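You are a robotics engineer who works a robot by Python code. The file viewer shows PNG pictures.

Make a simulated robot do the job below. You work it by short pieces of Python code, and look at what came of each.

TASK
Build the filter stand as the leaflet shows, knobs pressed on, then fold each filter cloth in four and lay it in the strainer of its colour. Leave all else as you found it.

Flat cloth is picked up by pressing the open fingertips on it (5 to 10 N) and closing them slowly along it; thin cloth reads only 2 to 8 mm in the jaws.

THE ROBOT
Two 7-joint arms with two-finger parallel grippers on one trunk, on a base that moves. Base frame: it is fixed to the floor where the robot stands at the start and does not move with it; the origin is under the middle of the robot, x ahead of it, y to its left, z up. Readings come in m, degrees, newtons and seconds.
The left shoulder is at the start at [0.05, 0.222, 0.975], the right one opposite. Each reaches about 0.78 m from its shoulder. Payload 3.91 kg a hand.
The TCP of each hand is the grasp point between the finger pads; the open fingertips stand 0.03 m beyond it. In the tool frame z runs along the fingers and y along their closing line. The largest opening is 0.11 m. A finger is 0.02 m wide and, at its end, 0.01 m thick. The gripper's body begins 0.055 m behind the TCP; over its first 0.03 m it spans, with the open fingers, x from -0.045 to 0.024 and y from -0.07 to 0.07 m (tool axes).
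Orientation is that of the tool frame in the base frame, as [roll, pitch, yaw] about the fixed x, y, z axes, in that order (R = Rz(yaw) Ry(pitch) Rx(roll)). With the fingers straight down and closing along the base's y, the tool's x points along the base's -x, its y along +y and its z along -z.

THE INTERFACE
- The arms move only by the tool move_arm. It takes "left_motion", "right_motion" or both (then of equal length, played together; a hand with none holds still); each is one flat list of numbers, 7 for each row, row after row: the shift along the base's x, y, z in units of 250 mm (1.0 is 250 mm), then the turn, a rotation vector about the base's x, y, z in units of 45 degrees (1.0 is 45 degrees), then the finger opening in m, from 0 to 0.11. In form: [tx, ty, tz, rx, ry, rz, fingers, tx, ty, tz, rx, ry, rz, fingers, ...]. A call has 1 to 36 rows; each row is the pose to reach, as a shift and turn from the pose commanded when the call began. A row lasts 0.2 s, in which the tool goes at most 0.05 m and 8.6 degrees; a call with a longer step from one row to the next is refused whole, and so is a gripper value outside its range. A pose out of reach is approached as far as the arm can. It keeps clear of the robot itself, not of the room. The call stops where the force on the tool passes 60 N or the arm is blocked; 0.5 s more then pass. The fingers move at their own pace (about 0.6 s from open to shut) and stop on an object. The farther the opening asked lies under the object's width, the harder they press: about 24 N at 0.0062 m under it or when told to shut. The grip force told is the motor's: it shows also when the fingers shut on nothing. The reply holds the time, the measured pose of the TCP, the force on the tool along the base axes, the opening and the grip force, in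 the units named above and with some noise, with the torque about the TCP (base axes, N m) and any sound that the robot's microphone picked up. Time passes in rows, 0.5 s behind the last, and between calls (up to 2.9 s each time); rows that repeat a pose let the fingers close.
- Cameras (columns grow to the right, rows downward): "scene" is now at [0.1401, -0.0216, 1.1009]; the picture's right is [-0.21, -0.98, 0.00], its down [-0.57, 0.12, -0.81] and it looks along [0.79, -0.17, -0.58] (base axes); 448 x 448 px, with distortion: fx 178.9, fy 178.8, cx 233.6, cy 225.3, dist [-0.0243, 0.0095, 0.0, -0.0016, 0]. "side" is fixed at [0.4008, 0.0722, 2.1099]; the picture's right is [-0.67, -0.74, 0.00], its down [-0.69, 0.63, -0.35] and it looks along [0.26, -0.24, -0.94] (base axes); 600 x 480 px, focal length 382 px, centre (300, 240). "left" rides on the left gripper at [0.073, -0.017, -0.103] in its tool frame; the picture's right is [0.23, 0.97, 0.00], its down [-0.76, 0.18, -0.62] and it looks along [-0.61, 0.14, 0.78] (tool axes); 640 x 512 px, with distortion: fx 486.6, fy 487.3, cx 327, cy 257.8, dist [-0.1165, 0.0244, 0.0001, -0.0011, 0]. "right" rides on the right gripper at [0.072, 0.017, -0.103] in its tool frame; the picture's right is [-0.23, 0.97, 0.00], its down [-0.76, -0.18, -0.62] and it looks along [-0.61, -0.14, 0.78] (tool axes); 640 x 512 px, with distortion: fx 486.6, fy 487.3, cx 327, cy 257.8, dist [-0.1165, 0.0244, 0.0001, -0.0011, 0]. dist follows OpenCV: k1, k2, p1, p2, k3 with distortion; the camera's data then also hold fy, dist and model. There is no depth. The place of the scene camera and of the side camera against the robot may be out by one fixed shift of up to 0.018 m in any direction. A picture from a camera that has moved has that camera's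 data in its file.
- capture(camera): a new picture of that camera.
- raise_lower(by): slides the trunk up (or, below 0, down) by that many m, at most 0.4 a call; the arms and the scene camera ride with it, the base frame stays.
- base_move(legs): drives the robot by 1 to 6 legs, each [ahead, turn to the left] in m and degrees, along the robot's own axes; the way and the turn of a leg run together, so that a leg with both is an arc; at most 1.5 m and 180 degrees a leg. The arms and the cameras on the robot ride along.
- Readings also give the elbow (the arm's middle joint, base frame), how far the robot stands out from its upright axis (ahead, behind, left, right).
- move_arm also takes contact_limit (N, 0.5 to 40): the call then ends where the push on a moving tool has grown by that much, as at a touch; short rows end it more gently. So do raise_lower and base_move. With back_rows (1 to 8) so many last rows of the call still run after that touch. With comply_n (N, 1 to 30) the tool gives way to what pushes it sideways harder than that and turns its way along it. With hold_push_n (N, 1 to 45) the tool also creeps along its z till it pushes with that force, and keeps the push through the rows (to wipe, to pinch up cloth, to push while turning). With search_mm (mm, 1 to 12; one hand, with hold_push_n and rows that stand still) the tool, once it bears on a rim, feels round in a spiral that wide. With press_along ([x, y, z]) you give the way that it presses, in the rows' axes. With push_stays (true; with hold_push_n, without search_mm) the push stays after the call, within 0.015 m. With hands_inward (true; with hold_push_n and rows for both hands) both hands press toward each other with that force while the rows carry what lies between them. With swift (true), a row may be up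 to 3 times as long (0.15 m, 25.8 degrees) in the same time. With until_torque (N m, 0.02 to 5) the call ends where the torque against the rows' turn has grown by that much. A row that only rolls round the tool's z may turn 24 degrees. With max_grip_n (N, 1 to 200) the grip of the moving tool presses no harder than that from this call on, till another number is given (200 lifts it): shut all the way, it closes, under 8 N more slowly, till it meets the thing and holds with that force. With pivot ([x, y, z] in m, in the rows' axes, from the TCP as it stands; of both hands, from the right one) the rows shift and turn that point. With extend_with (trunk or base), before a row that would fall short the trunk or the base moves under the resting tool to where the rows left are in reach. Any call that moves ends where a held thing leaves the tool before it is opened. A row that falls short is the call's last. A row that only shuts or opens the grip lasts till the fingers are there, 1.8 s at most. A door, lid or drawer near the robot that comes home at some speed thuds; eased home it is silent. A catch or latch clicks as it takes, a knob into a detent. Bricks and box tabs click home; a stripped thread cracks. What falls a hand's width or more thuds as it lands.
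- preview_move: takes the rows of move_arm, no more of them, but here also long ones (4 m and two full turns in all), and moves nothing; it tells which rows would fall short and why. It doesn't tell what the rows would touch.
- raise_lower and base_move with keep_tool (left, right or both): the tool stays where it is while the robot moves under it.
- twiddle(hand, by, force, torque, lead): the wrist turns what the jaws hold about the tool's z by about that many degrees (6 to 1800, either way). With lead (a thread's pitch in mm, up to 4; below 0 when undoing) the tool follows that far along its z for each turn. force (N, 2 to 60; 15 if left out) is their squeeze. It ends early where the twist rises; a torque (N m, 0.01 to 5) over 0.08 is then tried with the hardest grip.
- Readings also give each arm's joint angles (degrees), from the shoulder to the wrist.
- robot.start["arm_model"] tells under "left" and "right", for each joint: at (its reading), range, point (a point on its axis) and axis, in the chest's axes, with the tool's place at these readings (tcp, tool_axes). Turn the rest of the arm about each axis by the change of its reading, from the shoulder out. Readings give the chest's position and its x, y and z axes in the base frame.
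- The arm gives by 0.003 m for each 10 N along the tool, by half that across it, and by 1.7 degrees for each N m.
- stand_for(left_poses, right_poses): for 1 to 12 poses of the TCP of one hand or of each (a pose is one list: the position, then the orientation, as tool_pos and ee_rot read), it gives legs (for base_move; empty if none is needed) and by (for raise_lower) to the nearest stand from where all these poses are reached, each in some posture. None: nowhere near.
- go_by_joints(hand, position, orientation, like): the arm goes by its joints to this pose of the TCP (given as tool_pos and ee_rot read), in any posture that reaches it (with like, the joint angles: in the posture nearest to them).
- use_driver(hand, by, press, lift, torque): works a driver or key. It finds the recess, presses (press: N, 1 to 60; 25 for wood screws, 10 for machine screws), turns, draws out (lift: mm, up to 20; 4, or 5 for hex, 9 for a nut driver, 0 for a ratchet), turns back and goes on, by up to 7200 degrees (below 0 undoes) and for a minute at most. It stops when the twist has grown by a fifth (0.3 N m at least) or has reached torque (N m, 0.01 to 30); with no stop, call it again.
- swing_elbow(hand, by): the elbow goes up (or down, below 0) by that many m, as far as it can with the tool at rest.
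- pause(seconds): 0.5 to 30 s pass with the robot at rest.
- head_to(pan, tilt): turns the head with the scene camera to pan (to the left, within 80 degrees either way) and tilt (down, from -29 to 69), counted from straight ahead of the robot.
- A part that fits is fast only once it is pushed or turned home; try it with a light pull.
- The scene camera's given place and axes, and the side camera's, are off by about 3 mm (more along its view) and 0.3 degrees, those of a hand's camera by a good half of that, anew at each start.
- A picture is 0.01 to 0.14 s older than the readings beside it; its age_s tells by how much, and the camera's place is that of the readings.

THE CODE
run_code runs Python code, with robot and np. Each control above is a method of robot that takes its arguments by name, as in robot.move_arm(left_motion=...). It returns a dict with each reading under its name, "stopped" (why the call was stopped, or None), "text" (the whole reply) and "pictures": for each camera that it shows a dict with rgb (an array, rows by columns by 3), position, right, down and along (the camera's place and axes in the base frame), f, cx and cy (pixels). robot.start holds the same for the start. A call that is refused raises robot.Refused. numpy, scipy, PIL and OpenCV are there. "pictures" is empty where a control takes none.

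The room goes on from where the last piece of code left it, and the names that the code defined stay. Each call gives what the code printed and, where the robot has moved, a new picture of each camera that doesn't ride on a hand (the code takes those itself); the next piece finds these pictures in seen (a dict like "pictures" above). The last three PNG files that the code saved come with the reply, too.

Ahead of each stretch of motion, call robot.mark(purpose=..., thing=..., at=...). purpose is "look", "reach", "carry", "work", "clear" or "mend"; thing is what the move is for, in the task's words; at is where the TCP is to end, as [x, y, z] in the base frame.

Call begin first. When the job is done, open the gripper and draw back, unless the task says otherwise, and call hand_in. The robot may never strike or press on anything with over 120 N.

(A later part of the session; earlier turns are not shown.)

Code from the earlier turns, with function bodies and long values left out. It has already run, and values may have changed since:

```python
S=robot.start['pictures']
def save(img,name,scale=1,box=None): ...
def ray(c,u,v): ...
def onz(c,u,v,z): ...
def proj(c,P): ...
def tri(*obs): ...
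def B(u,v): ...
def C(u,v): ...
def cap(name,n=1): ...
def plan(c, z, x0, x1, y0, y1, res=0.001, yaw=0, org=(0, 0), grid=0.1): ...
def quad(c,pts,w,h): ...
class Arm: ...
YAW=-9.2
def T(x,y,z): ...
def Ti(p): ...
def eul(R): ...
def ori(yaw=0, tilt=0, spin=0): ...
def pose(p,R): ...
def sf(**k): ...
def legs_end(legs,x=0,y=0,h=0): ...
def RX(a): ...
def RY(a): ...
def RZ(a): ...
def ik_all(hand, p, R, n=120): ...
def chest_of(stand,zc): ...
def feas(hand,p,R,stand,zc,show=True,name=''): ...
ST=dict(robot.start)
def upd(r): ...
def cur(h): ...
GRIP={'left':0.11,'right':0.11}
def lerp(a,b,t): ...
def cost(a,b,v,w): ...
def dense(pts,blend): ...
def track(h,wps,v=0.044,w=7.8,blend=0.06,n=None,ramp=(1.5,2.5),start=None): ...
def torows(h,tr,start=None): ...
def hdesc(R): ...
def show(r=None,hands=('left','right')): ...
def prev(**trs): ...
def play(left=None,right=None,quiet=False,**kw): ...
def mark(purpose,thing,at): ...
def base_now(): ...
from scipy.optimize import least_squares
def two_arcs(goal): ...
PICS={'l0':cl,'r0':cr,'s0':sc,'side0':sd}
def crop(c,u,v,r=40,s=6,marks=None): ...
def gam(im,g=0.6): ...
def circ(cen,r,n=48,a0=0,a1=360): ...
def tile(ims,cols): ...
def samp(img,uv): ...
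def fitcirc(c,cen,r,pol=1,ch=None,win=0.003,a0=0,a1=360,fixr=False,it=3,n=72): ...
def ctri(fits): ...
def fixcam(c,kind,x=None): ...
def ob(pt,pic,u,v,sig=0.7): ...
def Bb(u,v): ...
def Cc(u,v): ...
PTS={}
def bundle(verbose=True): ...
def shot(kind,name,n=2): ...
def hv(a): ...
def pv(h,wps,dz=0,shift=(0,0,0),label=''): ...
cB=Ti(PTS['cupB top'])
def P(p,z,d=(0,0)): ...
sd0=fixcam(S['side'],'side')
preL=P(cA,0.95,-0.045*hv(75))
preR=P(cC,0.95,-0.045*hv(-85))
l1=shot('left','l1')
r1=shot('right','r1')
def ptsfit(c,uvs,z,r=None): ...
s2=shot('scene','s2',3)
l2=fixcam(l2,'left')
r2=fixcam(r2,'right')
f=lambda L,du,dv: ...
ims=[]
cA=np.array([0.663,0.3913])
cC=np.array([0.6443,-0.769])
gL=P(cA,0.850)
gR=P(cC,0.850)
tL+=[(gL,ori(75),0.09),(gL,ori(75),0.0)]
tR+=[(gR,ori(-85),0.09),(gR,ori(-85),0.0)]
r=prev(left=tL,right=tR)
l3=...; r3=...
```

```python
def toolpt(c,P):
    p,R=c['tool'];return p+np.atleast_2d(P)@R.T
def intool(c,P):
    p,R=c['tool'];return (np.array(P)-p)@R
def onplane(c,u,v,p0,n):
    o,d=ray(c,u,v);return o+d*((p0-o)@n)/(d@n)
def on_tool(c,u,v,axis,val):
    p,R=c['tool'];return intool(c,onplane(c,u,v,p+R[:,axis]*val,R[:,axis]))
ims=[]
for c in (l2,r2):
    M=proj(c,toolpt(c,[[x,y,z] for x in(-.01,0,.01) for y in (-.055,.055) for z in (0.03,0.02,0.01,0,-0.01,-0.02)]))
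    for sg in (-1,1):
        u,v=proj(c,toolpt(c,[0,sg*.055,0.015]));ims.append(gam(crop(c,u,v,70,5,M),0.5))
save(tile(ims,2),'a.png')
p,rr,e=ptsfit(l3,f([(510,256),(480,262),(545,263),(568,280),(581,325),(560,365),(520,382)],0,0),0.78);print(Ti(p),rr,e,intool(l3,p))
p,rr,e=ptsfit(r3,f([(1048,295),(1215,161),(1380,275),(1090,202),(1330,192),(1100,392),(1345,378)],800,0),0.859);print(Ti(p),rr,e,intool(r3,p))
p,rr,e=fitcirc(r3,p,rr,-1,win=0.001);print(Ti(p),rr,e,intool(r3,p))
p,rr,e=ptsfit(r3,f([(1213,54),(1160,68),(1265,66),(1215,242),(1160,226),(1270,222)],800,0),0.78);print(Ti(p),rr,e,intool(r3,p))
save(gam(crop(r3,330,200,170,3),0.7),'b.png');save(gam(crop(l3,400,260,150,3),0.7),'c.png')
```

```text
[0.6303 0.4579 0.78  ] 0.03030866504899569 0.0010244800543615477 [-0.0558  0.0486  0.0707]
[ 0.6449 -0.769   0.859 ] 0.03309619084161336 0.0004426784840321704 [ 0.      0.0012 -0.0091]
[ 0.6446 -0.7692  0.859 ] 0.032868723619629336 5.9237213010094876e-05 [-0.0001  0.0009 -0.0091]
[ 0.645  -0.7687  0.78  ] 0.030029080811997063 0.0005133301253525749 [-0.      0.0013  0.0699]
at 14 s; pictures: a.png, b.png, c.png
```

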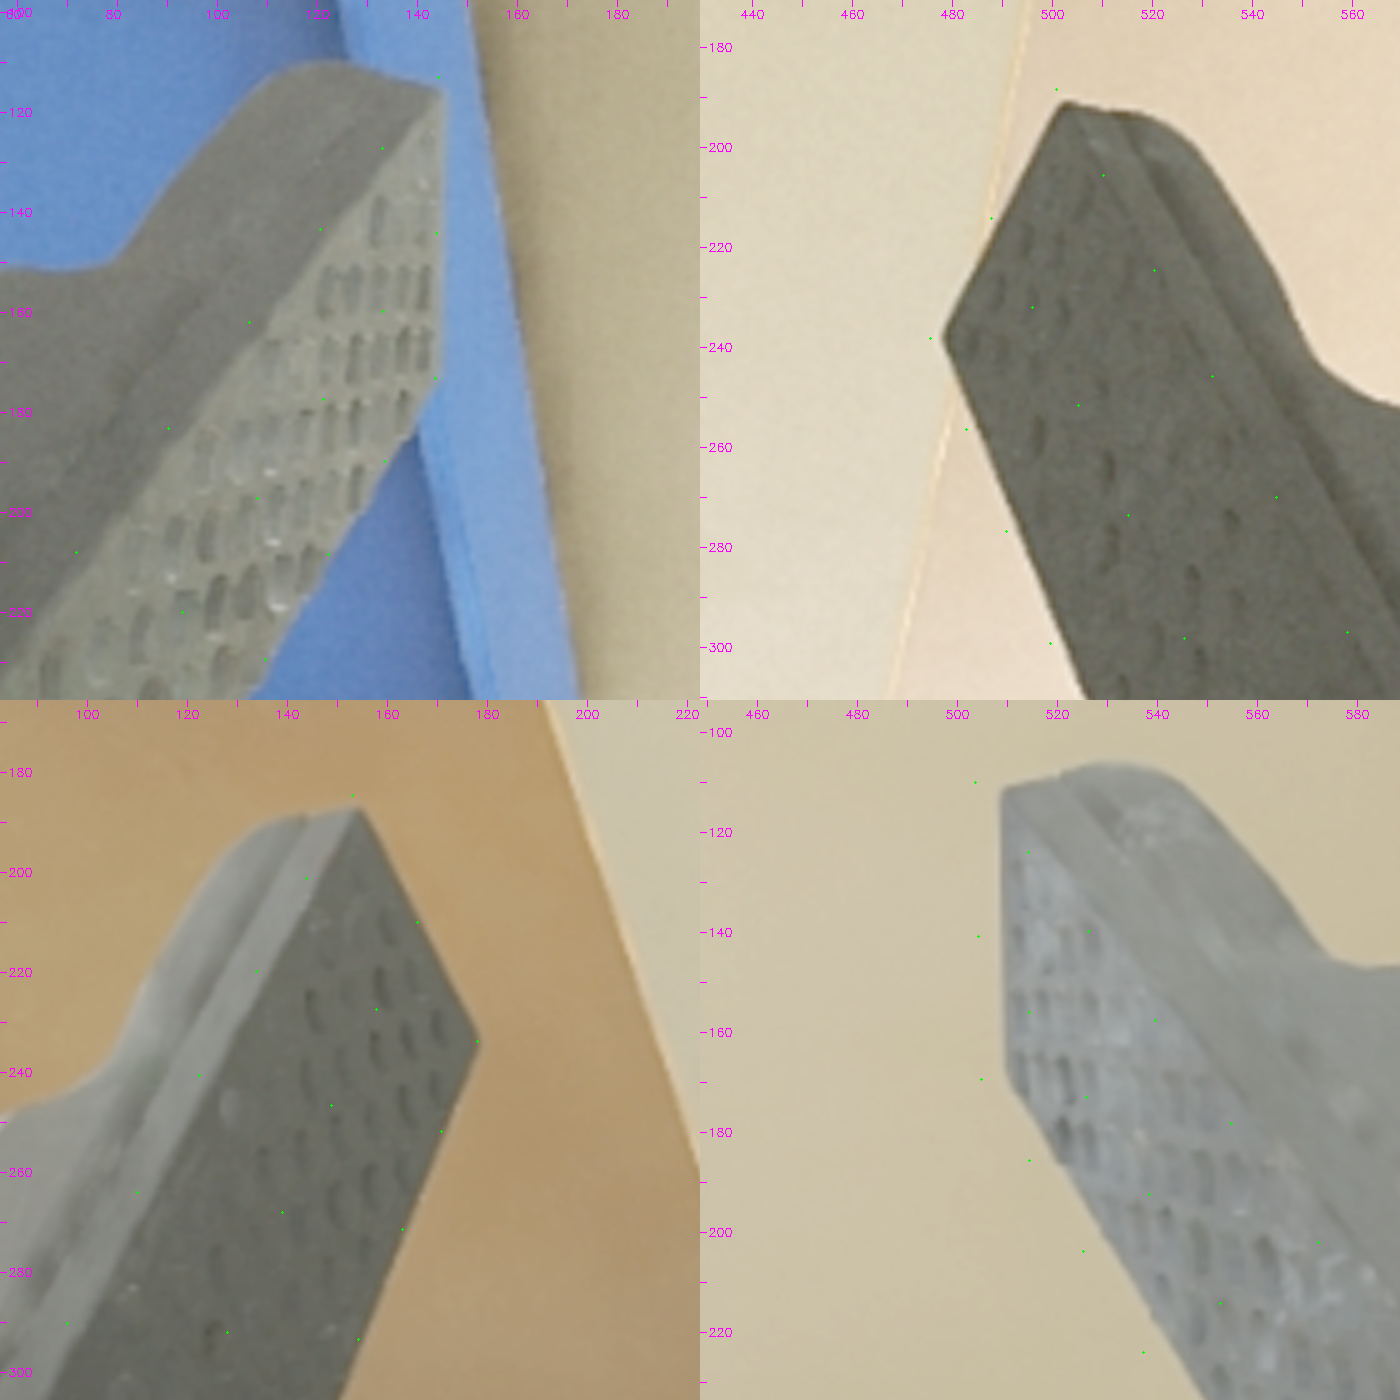

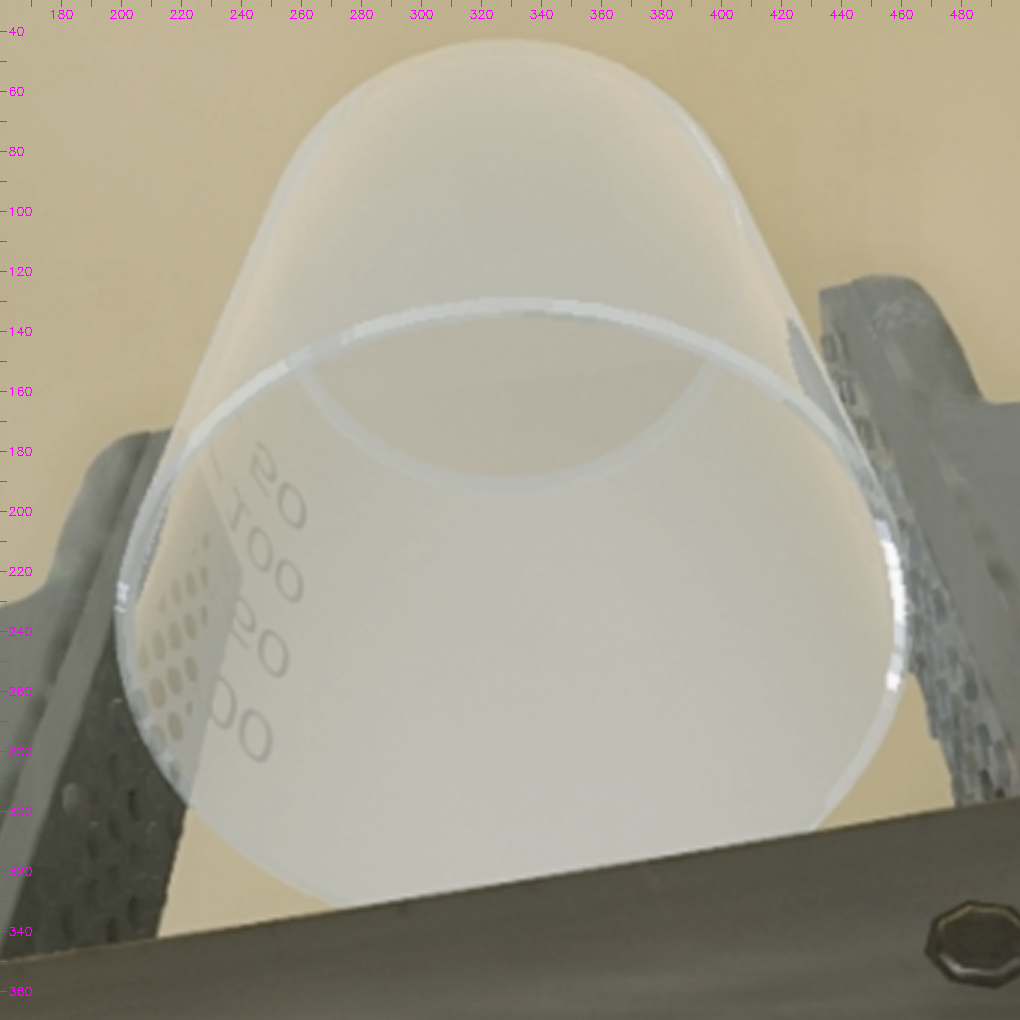

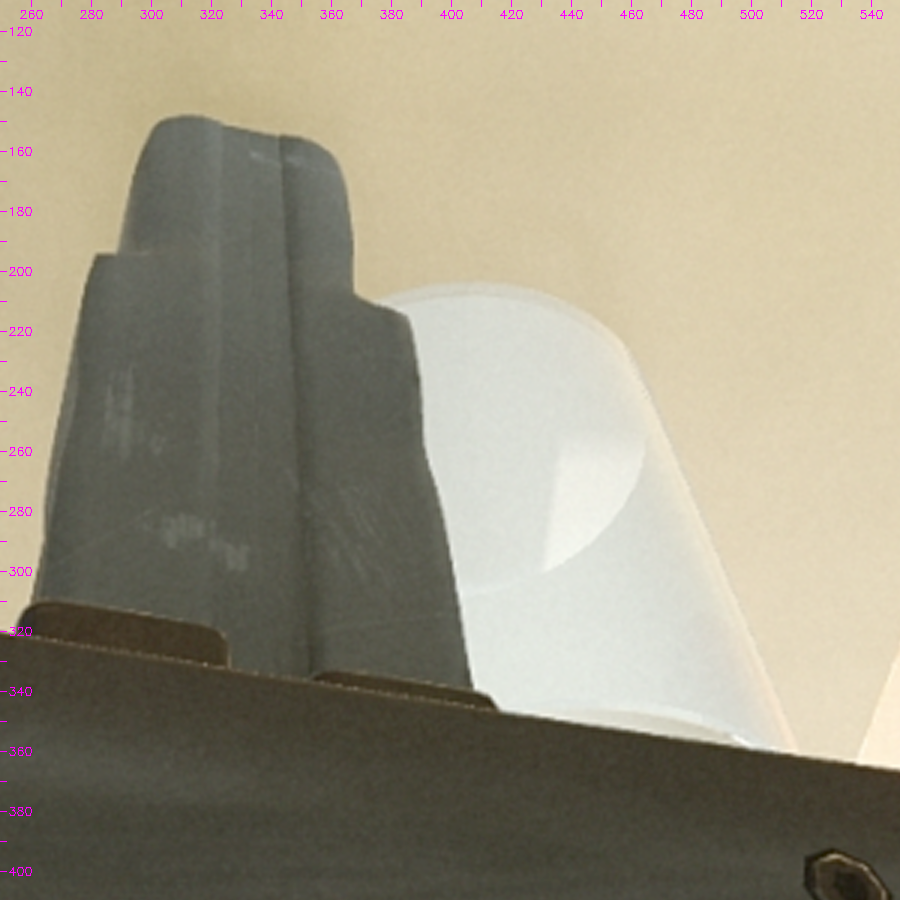

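```python
cA=np.array([0.6303,0.4579]);gL=P(cA,0.847)
tL=track('left',[(P(cA,0.852,-0.062*hv(75)),ori(75),0.10),(gL,ori(75),0.10)],blend=0.02,v=0.022)
tL=[(p,R,0.10) for p,R,g in tL]
r=prev(left=tL)
if 'fall short' not in r['text']:
    mark('mend','cup',gL)
    play(tL)
    l3=shot('left','l3')
    p,rr,e=fitcirc(l3,P(cA,0.859),0.033,-1,win=0.004);print(Ti(p),rr,e,intool(l3,p))
    save(crop(l3,320,200,200,2,proj(l3,circ(p,rr))),'a.png')
```

```text
PREVIEW {'left': 7} every row is in reach
  > left joints allow a turn about the tool's z of: [60.0, -280.0]
t=15.7 left T [0.6308 0.4577 0.8465] z[ 0.003 -0.008 -1.   ] y[-0.968  0.252 -0.005] F [-0.7 -0.7  0.6] M [ 0.12 -0.12 -0.05] w 0.0997 gf 0.1 
     q [109.2, 117.5, -108.8, 113.3, -98.2, 91.8, -107.4] el [0.343 0.425 1.03 ]
[0.6303 0.4563 0.859 ] 0.032166343828376326 9.44054582903016e-05 [ 0.0016  0.     -0.0125]
at 16 s; pictures: scene, side, a.png
```

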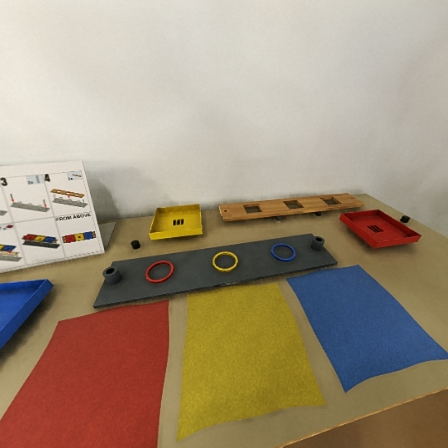

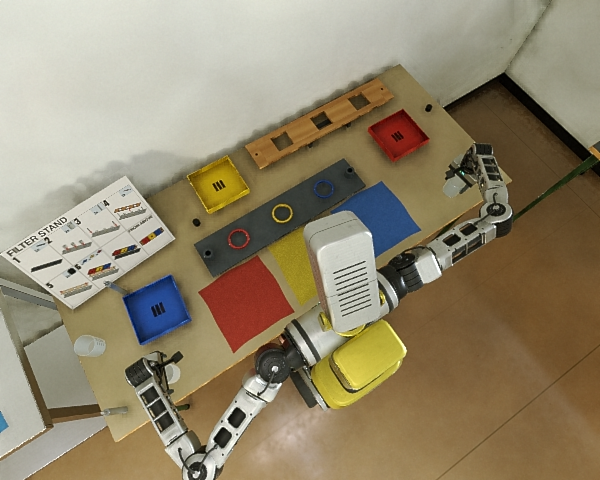

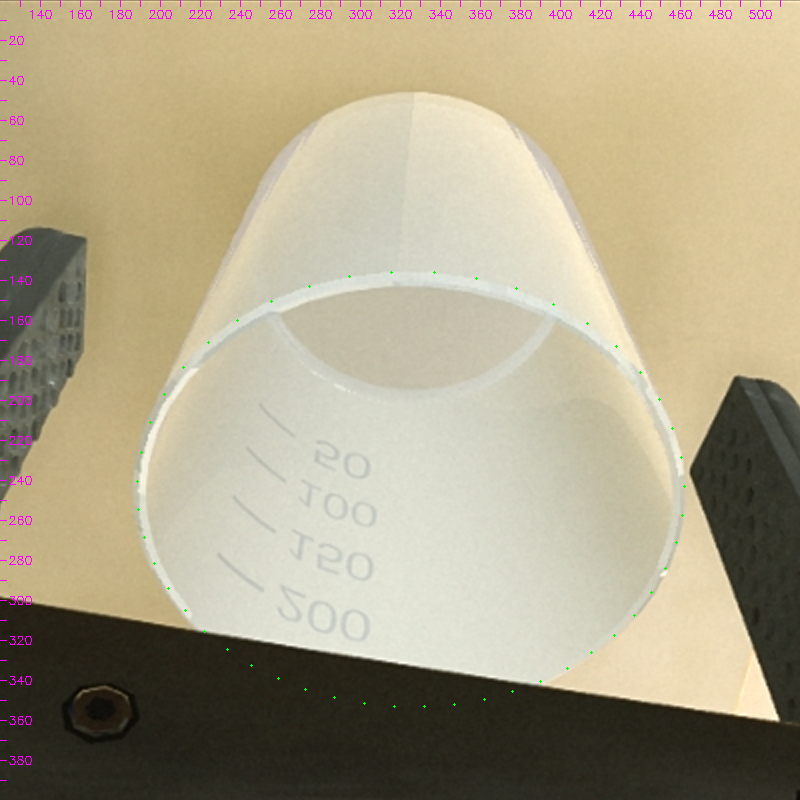

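```python
def hold(h,gs): 
    p,R=cur(h);return [(p,R,g) for g in gs]
mark('reach','cup',cur('left')[0])
play(hold('left',[0.078,0.071,0.067,0.063,0.059]),max_grip_n=7.5)
l4=shot('left','l4')
p,rr,e=fitcirc(l4,P(cA,0.859),0.033,-1,win=0.004);print(Ti(p),rr,e,intool(l4,p))
save(crop(l4,320,200,200,2,proj(l4,circ(p,rr))),'a.png')
```

```text
> left joints allow a turn about the tool's z of: [60.0, -280.0]
t=18.7 left T [0.6302 0.4577 0.8474] z[ 0.004 -0.006 -1.   ] y[-0.968  0.252 -0.005] F [-0.5 -1.3  0.3] M [ 0.19 -0.11 -0.03] w 0.0652 gf 6.9 
     q [109.1, 117.6, -108.6, 113.4, -98.2, 91.9, -107.4] el [0.343 0.424 1.03 ]
[0.6293 0.4567 0.859 ] 0.03246943132328941 9.087726384498238e-05 [ 0.0013  0.0006 -0.0116]
at 19 s; pictures: scene, side, a.png
```

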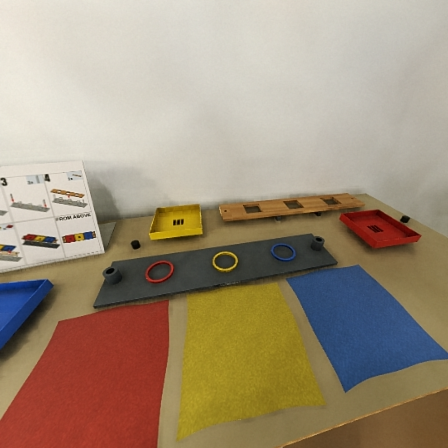

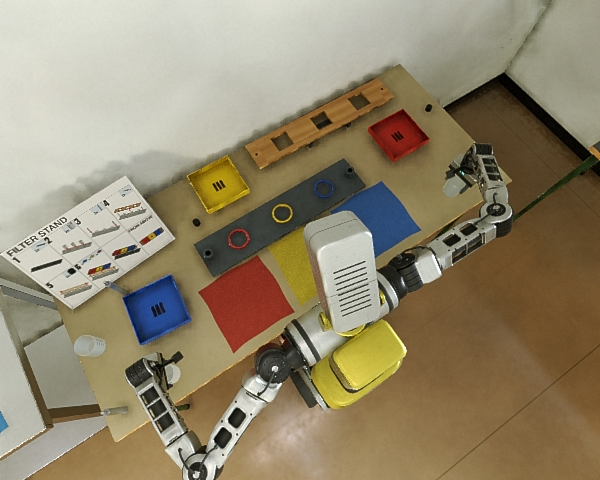

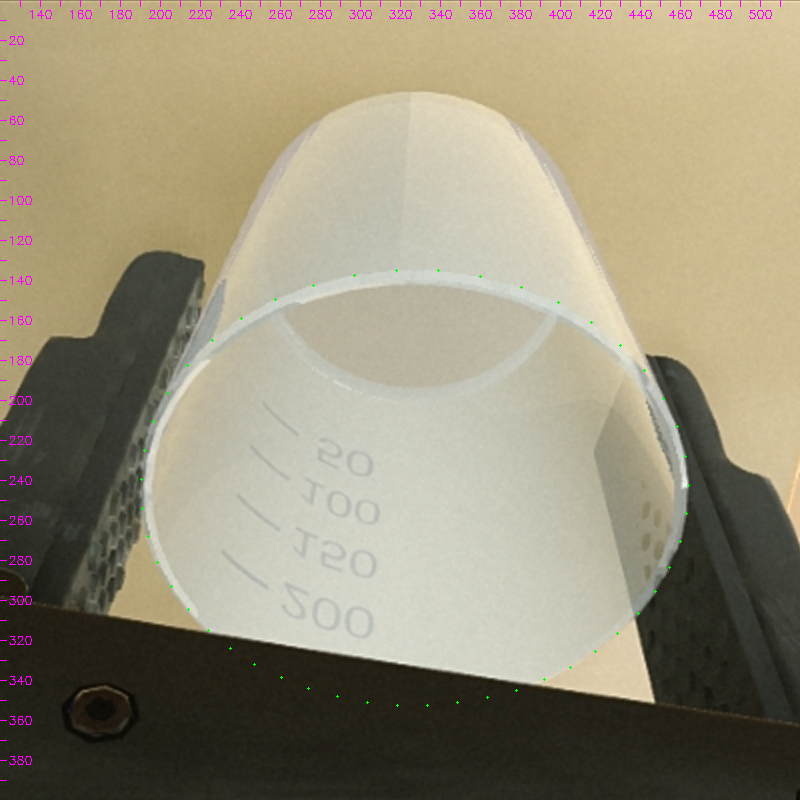

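```python
rg={k:Ti(PTS[k]) for k in ('red','yel','blue','sL','sR')}
pL,RL=cur('left');pR,RR=cur('right')
def yawed(R,d): return RZ(np.radians(d))@R
aL=P(rg['red'],0.8004+0.012+(pL[2]-0.7785));aR=P(rg['blue'],0.8004+0.012+(pR[2]-0.7785))
tL=track('left',[(pL+[0,0,0.06],RL),(T(0.71,0.25,0.93),yawed(RL,40)),(aL+[0,0,0.045],yawed(RL,85)),(aL,yawed(RL,85))],blend=[0.04,0.12,0.035])
tR=track('right',[(pR+[0,0,0.06],RR),(T(0.76,-0.53,0.93),yawed(RR,-35)),(aR+[0,0,0.045],yawed(RR,-70)),(aR,yawed(RR,-70))],blend=[0.04,0.12,0.035],n=len(tL))
r=prev(left=tL,right=tR)
if 'fall short' not in r['text']:
    mark('carry','cups',aL)
    play(tL,tR)
    l5=shot('left','l5');r5=shot('right','r5')
    save(np.hstack([crop(l5,320,150,170,2),crop(r5,330,150,170,2)]),'a.png',1.2)
```

```text
PREVIEW {'left': 16, 'right': 16} every row is in reach
  > left joints allow a turn about the tool's z of: [200.0, -140.0]
  > right joints allow a turn about the tool's z of: [160.0, -180.0]
t=22.3 left T [0.9152 0.0338 0.8804] z[ 0.005  0.004 -1.   ] y[-0.342 -0.94  -0.005] F [ 0.1 -0.1 -1.2] M [0.03 0.04 0.05] w 0.0652 gf 6.5 
     q [97.0, 24.0, -101.9, 80.0, -82.4, 82.3, 34.9] el [0.734 0.256 1.106]
t=22.3 right T [ 0.9139 -0.3455  0.8836] z[-0.002 -0.001 -1.   ] y[ 0.418 -0.909  0.   ] F [ 0.4 -0.3  1.6] M [-0.1  -0.07  0.08] w 0.0646 gf 12.1 
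     q [76.2, 46.0, -69.5, 83.9, -100.7, 99.4, 10.6] el [ 0.671 -0.494  1.031]
at 22 s; pictures: scene, side, a.png
```

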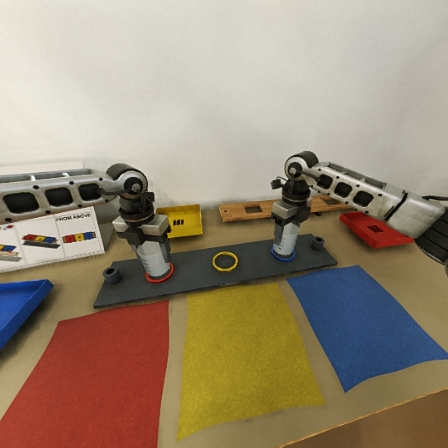

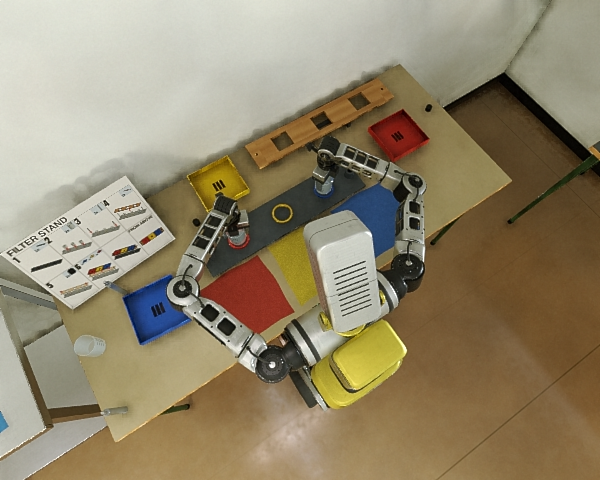

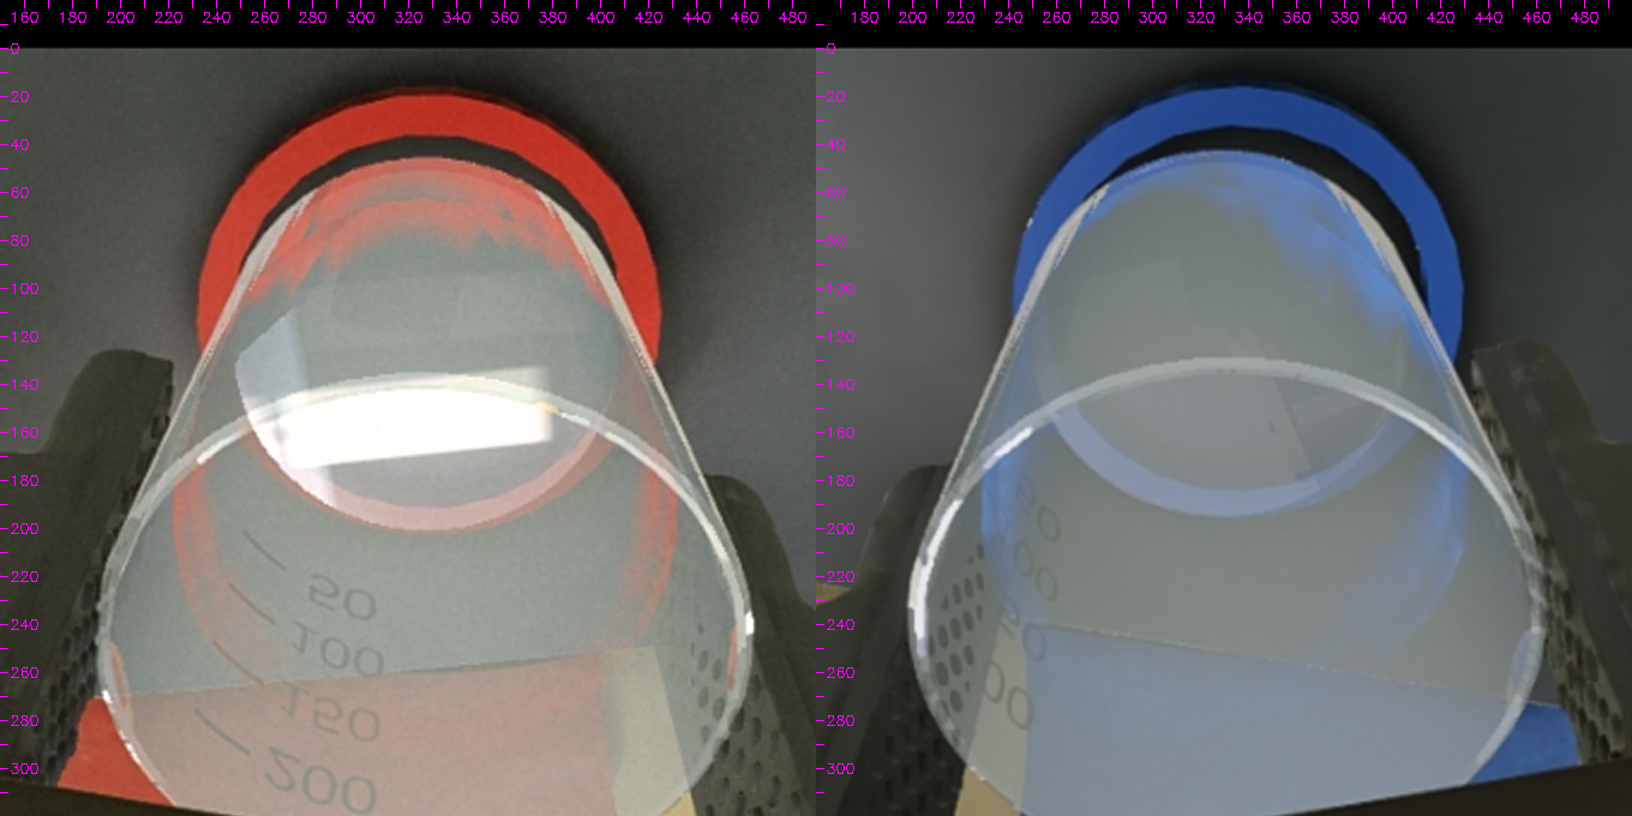

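```python
def tl(im_uv,u0,v0,s): return [((u+.5)/s-.5+u0,(v+.5)/s-.5+v0) for u,v in im_uv]
for c,n,ch,zb,hd,pic in ((l5,'red',(1,-1,0),0.8804-0.8474+0.779,160,'l5'),(r5,'blue',(-1,0,1),0.8836-0.8499+0.779,-155,'r5')):
    a=hd+180+YAW
    p,rr,e=fitcirc(c,PTS[n],0.038,-1,ch,a0=a-95,a1=a+95);print(n,'ring',Ti(p),rr,e)
    p2,rr,e=fitcirc(c,PTS[n],0.032,1,ch,a0=a-50,a1=a+50,fixr=True);print(n,'ring in',Ti(p2),rr,e)
    ob(n,pic,*proj(c,p),1.5)
    pts=tl([(428,157),(350,174),(510,176),(428,528),(330,503),(520,503),(237,365)],150,-20,2.4) if n=='red' else tl([(1224-816,150),(1140-816,170),(1310-816,171),(1224-816,516),(1130-816,492),(1320-816,490)],160,-20,2.4)
    pb,rb,e=ptsfit(c,pts,zb);print(' foot',Ti(pb),rb,e,'err',Ti(p-pb),intool(c,pb))
```

```text
red ring [0.9134 0.0339 0.8004] 0.037820455092309344 5.374530787551865e-05
red ring in [0.9134 0.0339 0.8004] 0.032 5.768223362909858e-05
 foot [0.9146 0.0337 0.812 ] 0.0302710522162319 0.0003989929783447081 err [-0.0012  0.0002 -0.0116] [-0.0008  0.0006  0.0684]
blue ring [ 0.9117 -0.3486  0.8004] 0.03776942229942915 5.159166242667654e-05
blue ring in [ 0.9116 -0.3485  0.8004] 0.032 9.365022087590616e-05
 foot [ 0.9118 -0.3461  0.8127] 0.030717368986342055 0.00019774783899819195 err [-0.0001 -0.0025 -0.0123] [-0.0021 -0.0003  0.0709]
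at 22 s; pictures: none, as the robot has not moved
```

```python
pL,RL=cur('left');pR,RR=cur('right')
eL=pL+T(-0.0012,0.0002,-0.0185);eR=pR+T(-0.0001,-0.0025,-0.019)
tL=[(pL+T(-0.0012,0.0002,dz),RL,GRIP['left']) for dz in (-0.005,-0.010,-0.015,-0.0185)]
tR=[(pR+T(-0.0001,-0.0025,dz),RR,GRIP['right']) for dz in (-0.005,-0.010,-0.015,-0.019)]
mark('carry','cups',eL)
play(tL,tR,contact_limit=6)
l6=shot('left','l6');r6=shot('right','r6')
save(np.hstack([crop(l6,320,150,170,2),crop(r6,330,150,170,2)]),'a.png',1.2)
```

```text
> left joints allow a turn about the tool's z of: [200.0, -140.0]
  > right joints allow a turn about the tool's z of: [160.0, -180.0]
t=23.5 left T [0.9137 0.0339 0.8623] z[ 0.004  0.002 -1.   ] y[-0.342 -0.94  -0.003] F [-0.6 -0.7  1.3] M [ 0.07 -0.1  -0.02] w 0.0652 gf 6.8 
     q [95.3, 24.1, -102.7, 80.3, -83.7, 80.5, 35.2] el [0.734 0.256 1.098]
t=23.5 right T [ 0.9133 -0.348   0.865 ] z[-0.002  0.001 -1.   ] y[ 0.418 -0.909 -0.002] F [ 0.9 -0.3  1.2] M [-0.14  0.06  0.29] w 0.0646 gf 11.7 
     q [74.3, 46.4, -70.0, 83.8, -101.6, 97.2, 10.1] el [ 0.667 -0.495  1.023]
at 23 s; pictures: scene, side, a.png
```

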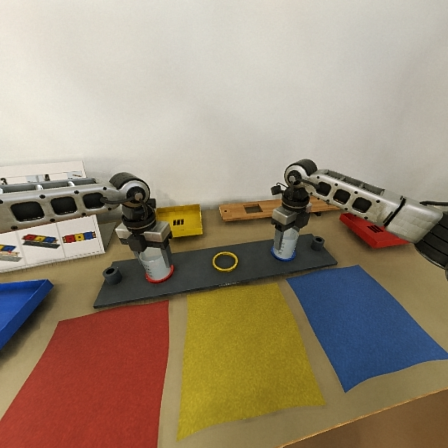

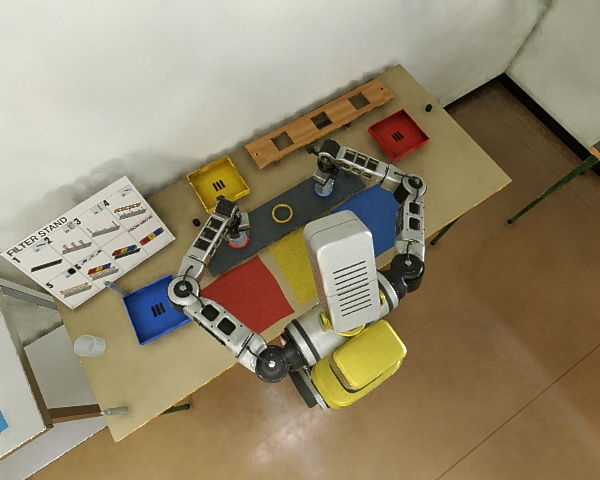

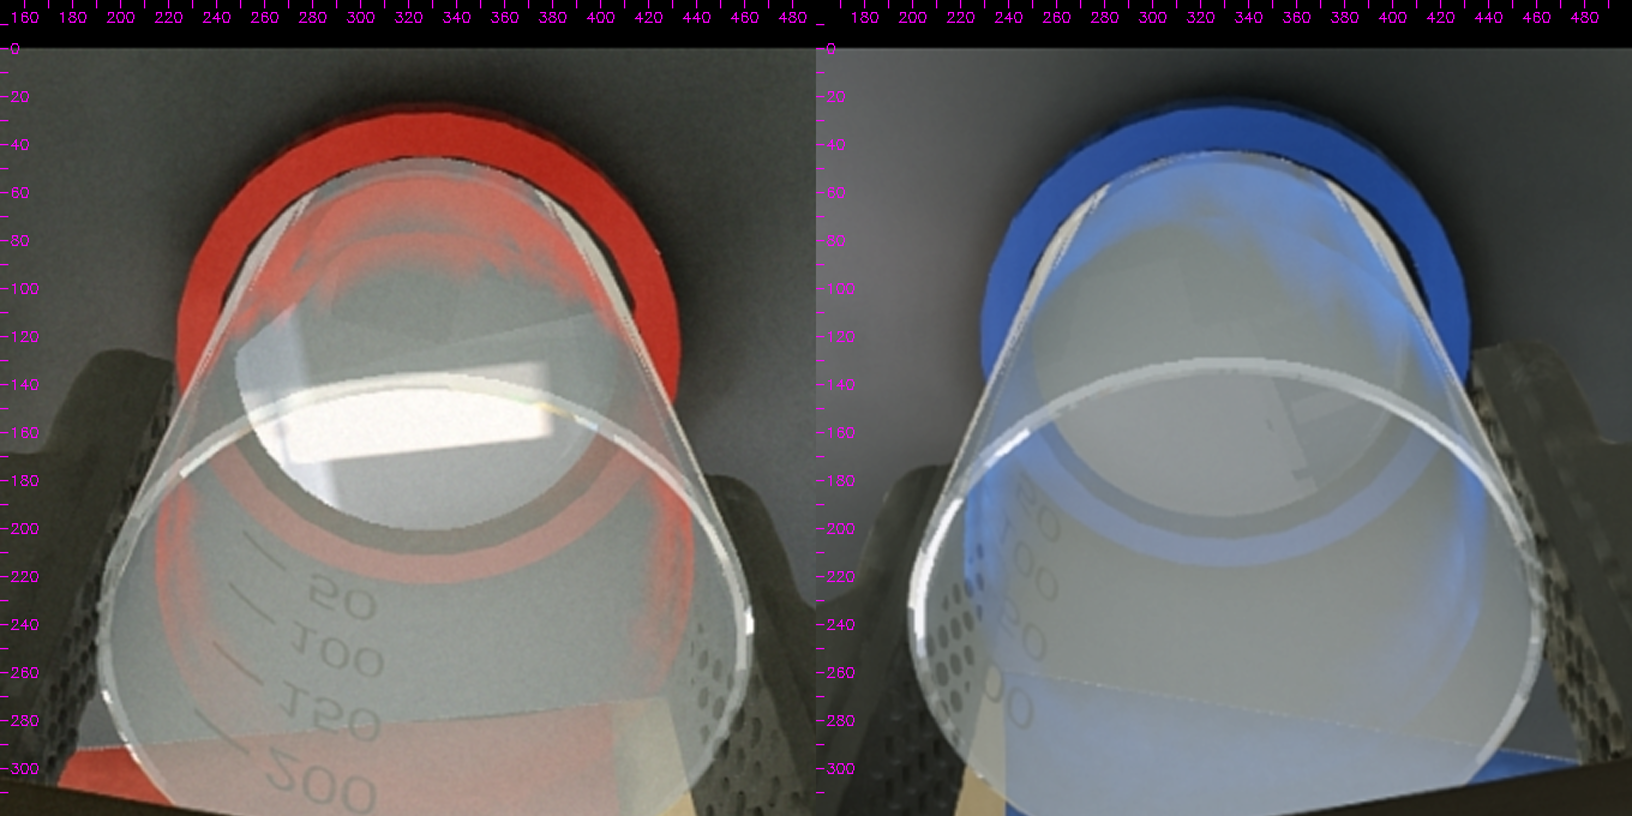

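```python
def line(h,d,n,g=None,R=None):
    p,R0=cur(h);return [(p+np.array(d)*k/n,R0 if R is None else R,GRIP[h] if g is None else g) for k in range(1,n+1)]
play(line('left',[0,0,-0.004],2),line('right',[0,0,-0.004],2),contact_limit=5)
l7=shot('left','l7');r7=shot('right','r7')
save(np.hstack([crop(l7,320,150,170,2),crop(r7,330,150,170,2)]),'a.png',1.2)
```

```text
STOPPED: stopped in row 2 (left hand): the force on the tool changed by as much as was asked; the commanded pose now lies on the row's line, as far along as the tool got
  > left joints allow a turn about the tool's z of: [200.0, -140.0]
  > right joints allow a turn about the tool's z of: [160.0, -180.0]
  > stopped in row 2 (left hand): the force on the tool changed by as much as was asked; the commanded pose now lies on the row's line, as far along as the tool got
t=24.7 left T [0.9137 0.0337 0.8622] z[ 0.006  0.001 -1.   ] y[-0.342 -0.94  -0.003] F [-0.8 -0.7  0.8] M [ 0.09 -0.12  0.  ] w 0.0652 gf 6.6 
     q [95.3, 24.1, -102.6, 80.3, -83.8, 80.5, 35.2] el [0.734 0.256 1.097]
t=24.7 right T [ 0.913  -0.3481  0.8635] z[-0.002 -0.001 -1.   ] y[ 0.418 -0.909  0.   ] F [ 0.6 -0.5  1.5] M [-0.16  0.07  0.29] w 0.0646 gf 12.0 
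     q [74.1, 46.5, -70.1, 83.9, -101.7, 97.0, 10.1] el [ 0.667 -0.495  1.023]
at 25 s; pictures: scene, side, a.png
```

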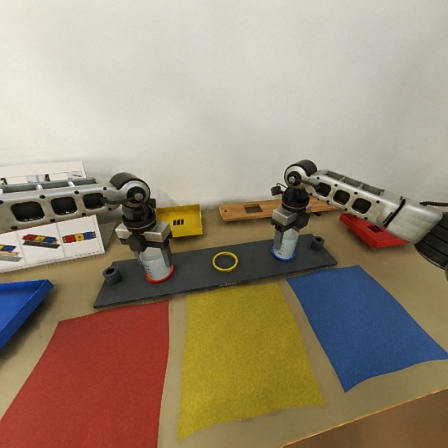

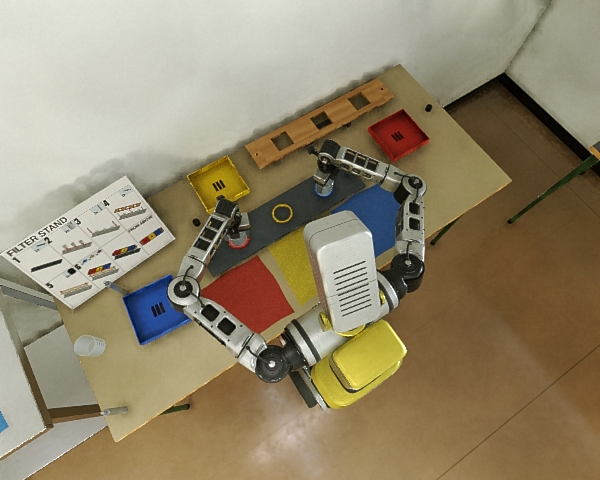

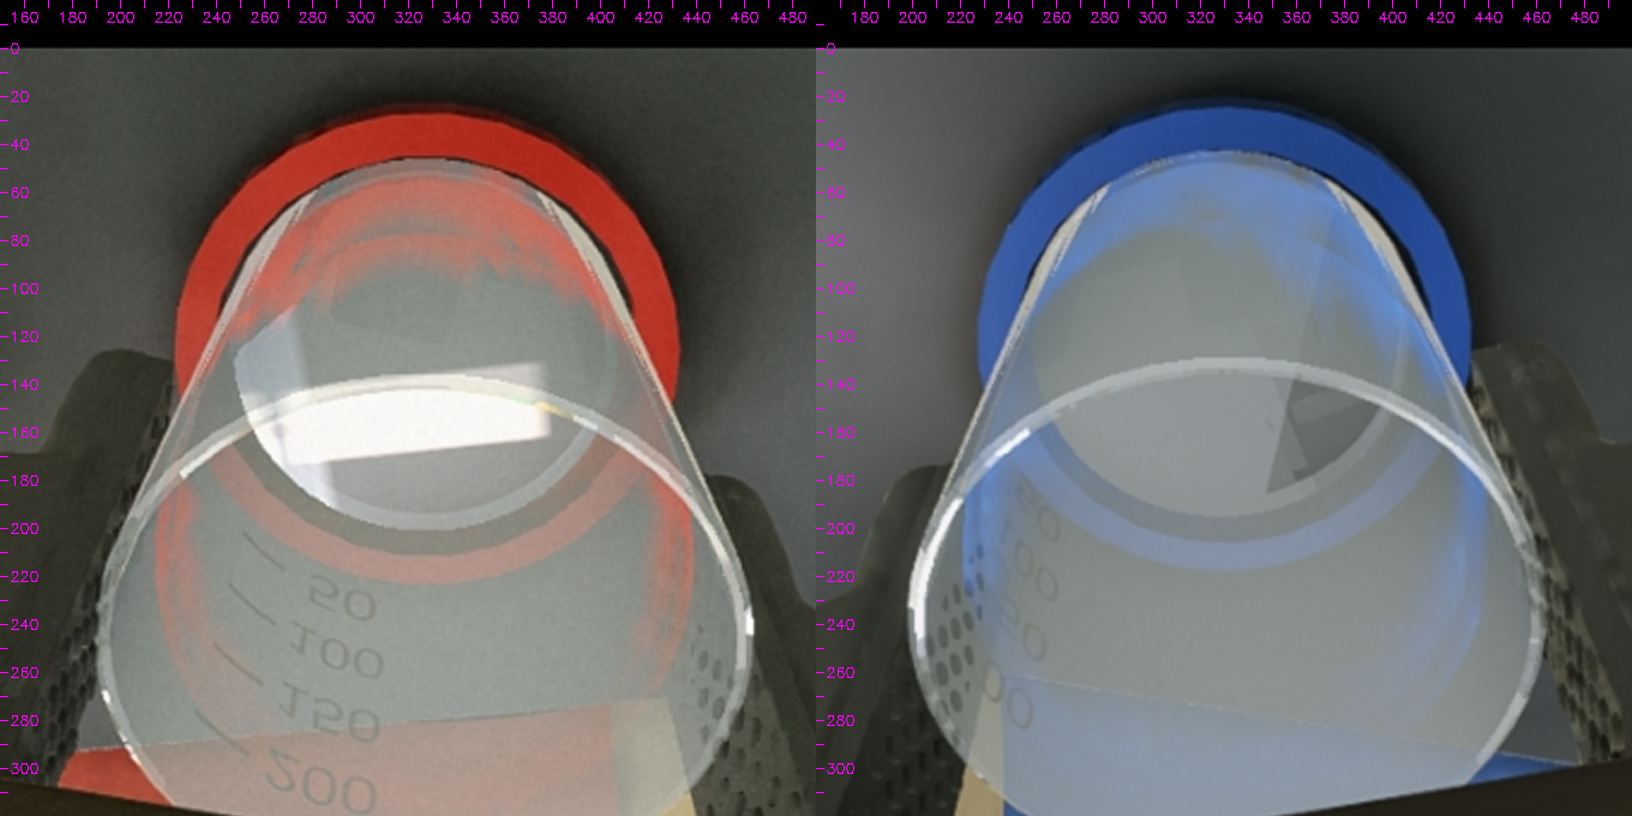

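```python
pL,RL=cur('left');pR,RR=cur('right')
mark('clear','cups',pL+[0,0,0.07])
oL=[(pL,RL,0.088)];oR=[(pR,RR,0.088)]
GRIP['left']=GRIP['right']=0.088
tL=oL+track('left',[(pL+[0,0,0.075],RL)],ramp=(1.5,0.5));tR=oR+track('right',[(pR+[0,0,0.075],RR)],ramp=(1.5,0.5))
RB=ori(50,30,180);gB=P(cB,0.855);preB=gB-0.085*RB[:,2]
tL=oL+track('left',[(pL+[0,0,0.10],RL),(T(0.80,0.36,0.99),ori(20,20,180),0.10),(preB,RB,0.10)],blend=[0.045,0.15])
tR=oR+track('right',[(pR+[0,0,0.10],RR),(T(0.90,-0.47,1.02),ori(0,30,180),0.11)],blend=0.045)
r=prev(left=tL,right=tR+[tR[-1]]*(len(tL)-len(tR)))
if 'fall short' not in r['text']:
    mark('reach','third cup',preB)
    play(tL,tR)
    l8=shot('left','l8');r8=shot('right','r8');s8=shot('scene','s8')
    save(np.hstack([l8['rgb'],r8['rgb']]),'a.png',1.25)
```

```text
PREVIEW {'left': 19, 'right': 19} every row is in reach
  > left joints allow a turn about the tool's z of: [210.0, -130.0]
  > right joints allow a turn about the tool's z of: [150.0, -190.0]
t=29.2 left T [0.815  0.5939 0.9285] z[ 0.323  0.376 -0.869] y[ 0.767 -0.642  0.008] F [-0.2 -1.1 -0.5] M [ 0.15 -0.19 -0.17] w 0.1012 gf 0.1 
     q [99.2, 90.1, -96.1, 79.5, -109.8, 70.0, 42.4] el [0.474 0.45  1.079]
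t=29.2 right T [ 0.8998 -0.47    1.0196] z[ 0.499 -0.003 -0.867] y[ 0.003 -1.     0.005] F [ 1.  -1.8 -0.3] M [0.18 0.14 0.15] w 0.1096 gf 0.1 
     q [80.5, 72.7, -58.0, 100.1, -101.9, 86.1, 24.4] el [ 0.56  -0.572  1.071]
at 29 s; pictures: scene, side, a.png
```

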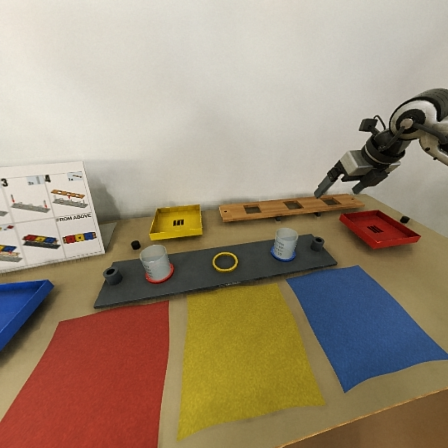

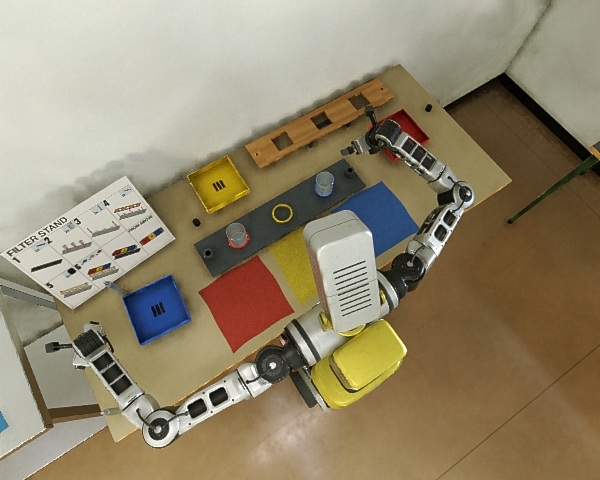

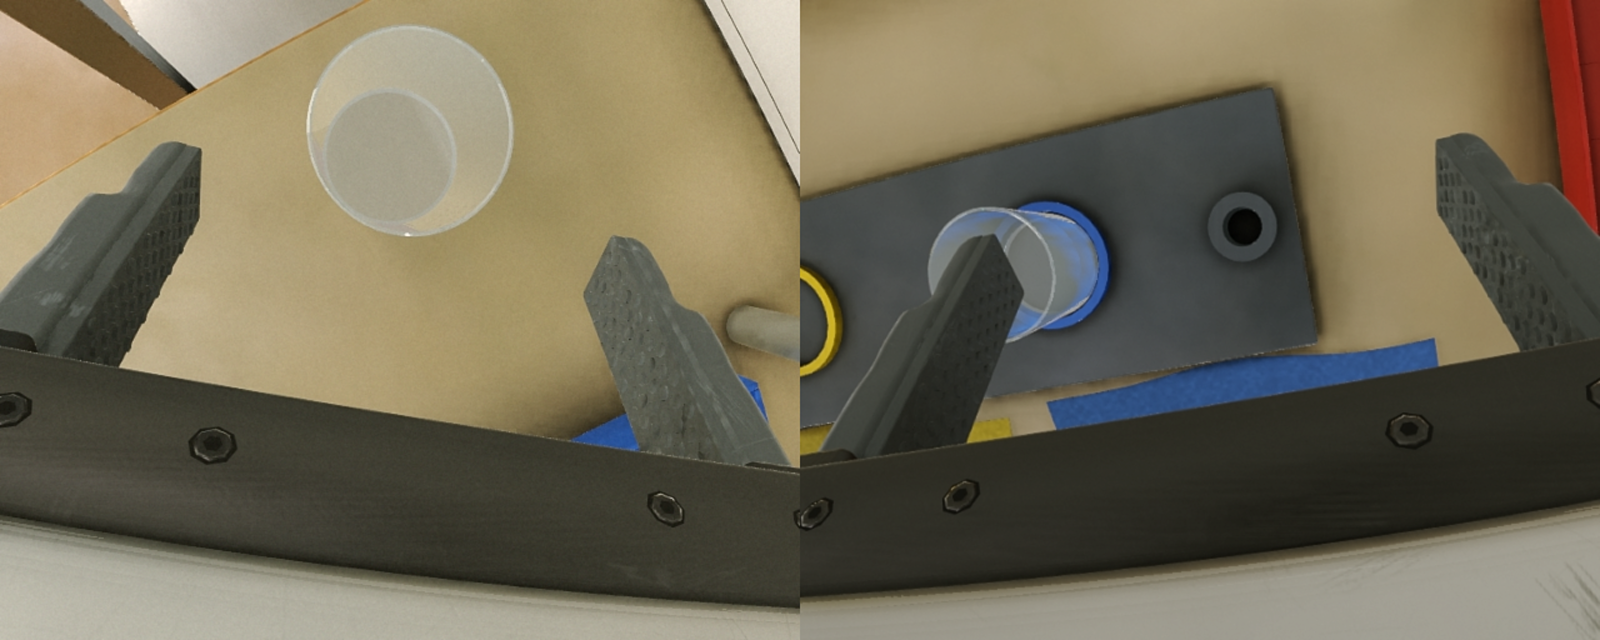

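```python
p,rr,e=fitcirc(r8,PTS['sR'],0.01,1);print('sR',Ti(p),rr,e);ob('sR','r8',*proj(r8,p),0.4)
p,rr,e=fitcirc(l8,P(cB,0.859),0.033,-1,win=0.005);print('cupB',Ti(p),rr,e)
pb,rb,e=fitcirc(l8,P(Ti(p),0.78),0.030,-1,win=0.002);print('cupB foot',Ti(pb),rb,e)
cB=Ti(p);gB=P(cB,0.855)
tL=track('left',[(gB,RB,0.084)],v=0.03)
tL+=[(gB,RB,g) for g in (0.076,0.071,0.067,0.063,0.059)]
r=prev(left=tL)
if 'fall short' not in r['text'] and abs(rr-0.033)<0.001:
    mark('reach','third cup',gB)
    play(tL,max_grip_n=7.5)
    l9=shot('left','l9')
    p,rr,e=fitcirc(l9,P(cB,0.859),0.033,-1,win=0.004);print(Ti(p),rr,e,intool(l9,p))
    save(crop(l9,320,200,220,2,proj(l9,circ(p,rr))),'a.png')
```

```text
sR [ 0.9105 -0.4678  0.8284] 0.01010281334806983 8.772876796512273e-05
cupB [0.8433 0.6277 0.859 ] 0.032628525831373996 7.463212396121785e-05
cupB foot [0.8428 0.6277 0.78  ] 0.030592578146638506 0.00017272066095330073
PREVIEW {'left': 10} every row is in reach
  > left joints allow a turn about the tool's z of: [210.0, -130.0]
t=32.4 left T [0.8437 0.6269 0.8549] z[ 0.318  0.386 -0.866] y[ 0.767 -0.642 -0.005] F [-1.2 -1.3  0. ] M [ 0.15 -0.26 -0.08] w 0.0644 gf 7.4 
     q [88.7, 80.8, -101.1, 62.4, -103.2, 54.2, 38.8] el [0.522 0.443 1.073]
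[0.8435 0.6284 0.859 ] 0.03255076670582433 5.4312612096688084e-05 [ 0.0029 -0.0012 -0.003 ]
at 32 s; pictures: scene, side, a.png
```

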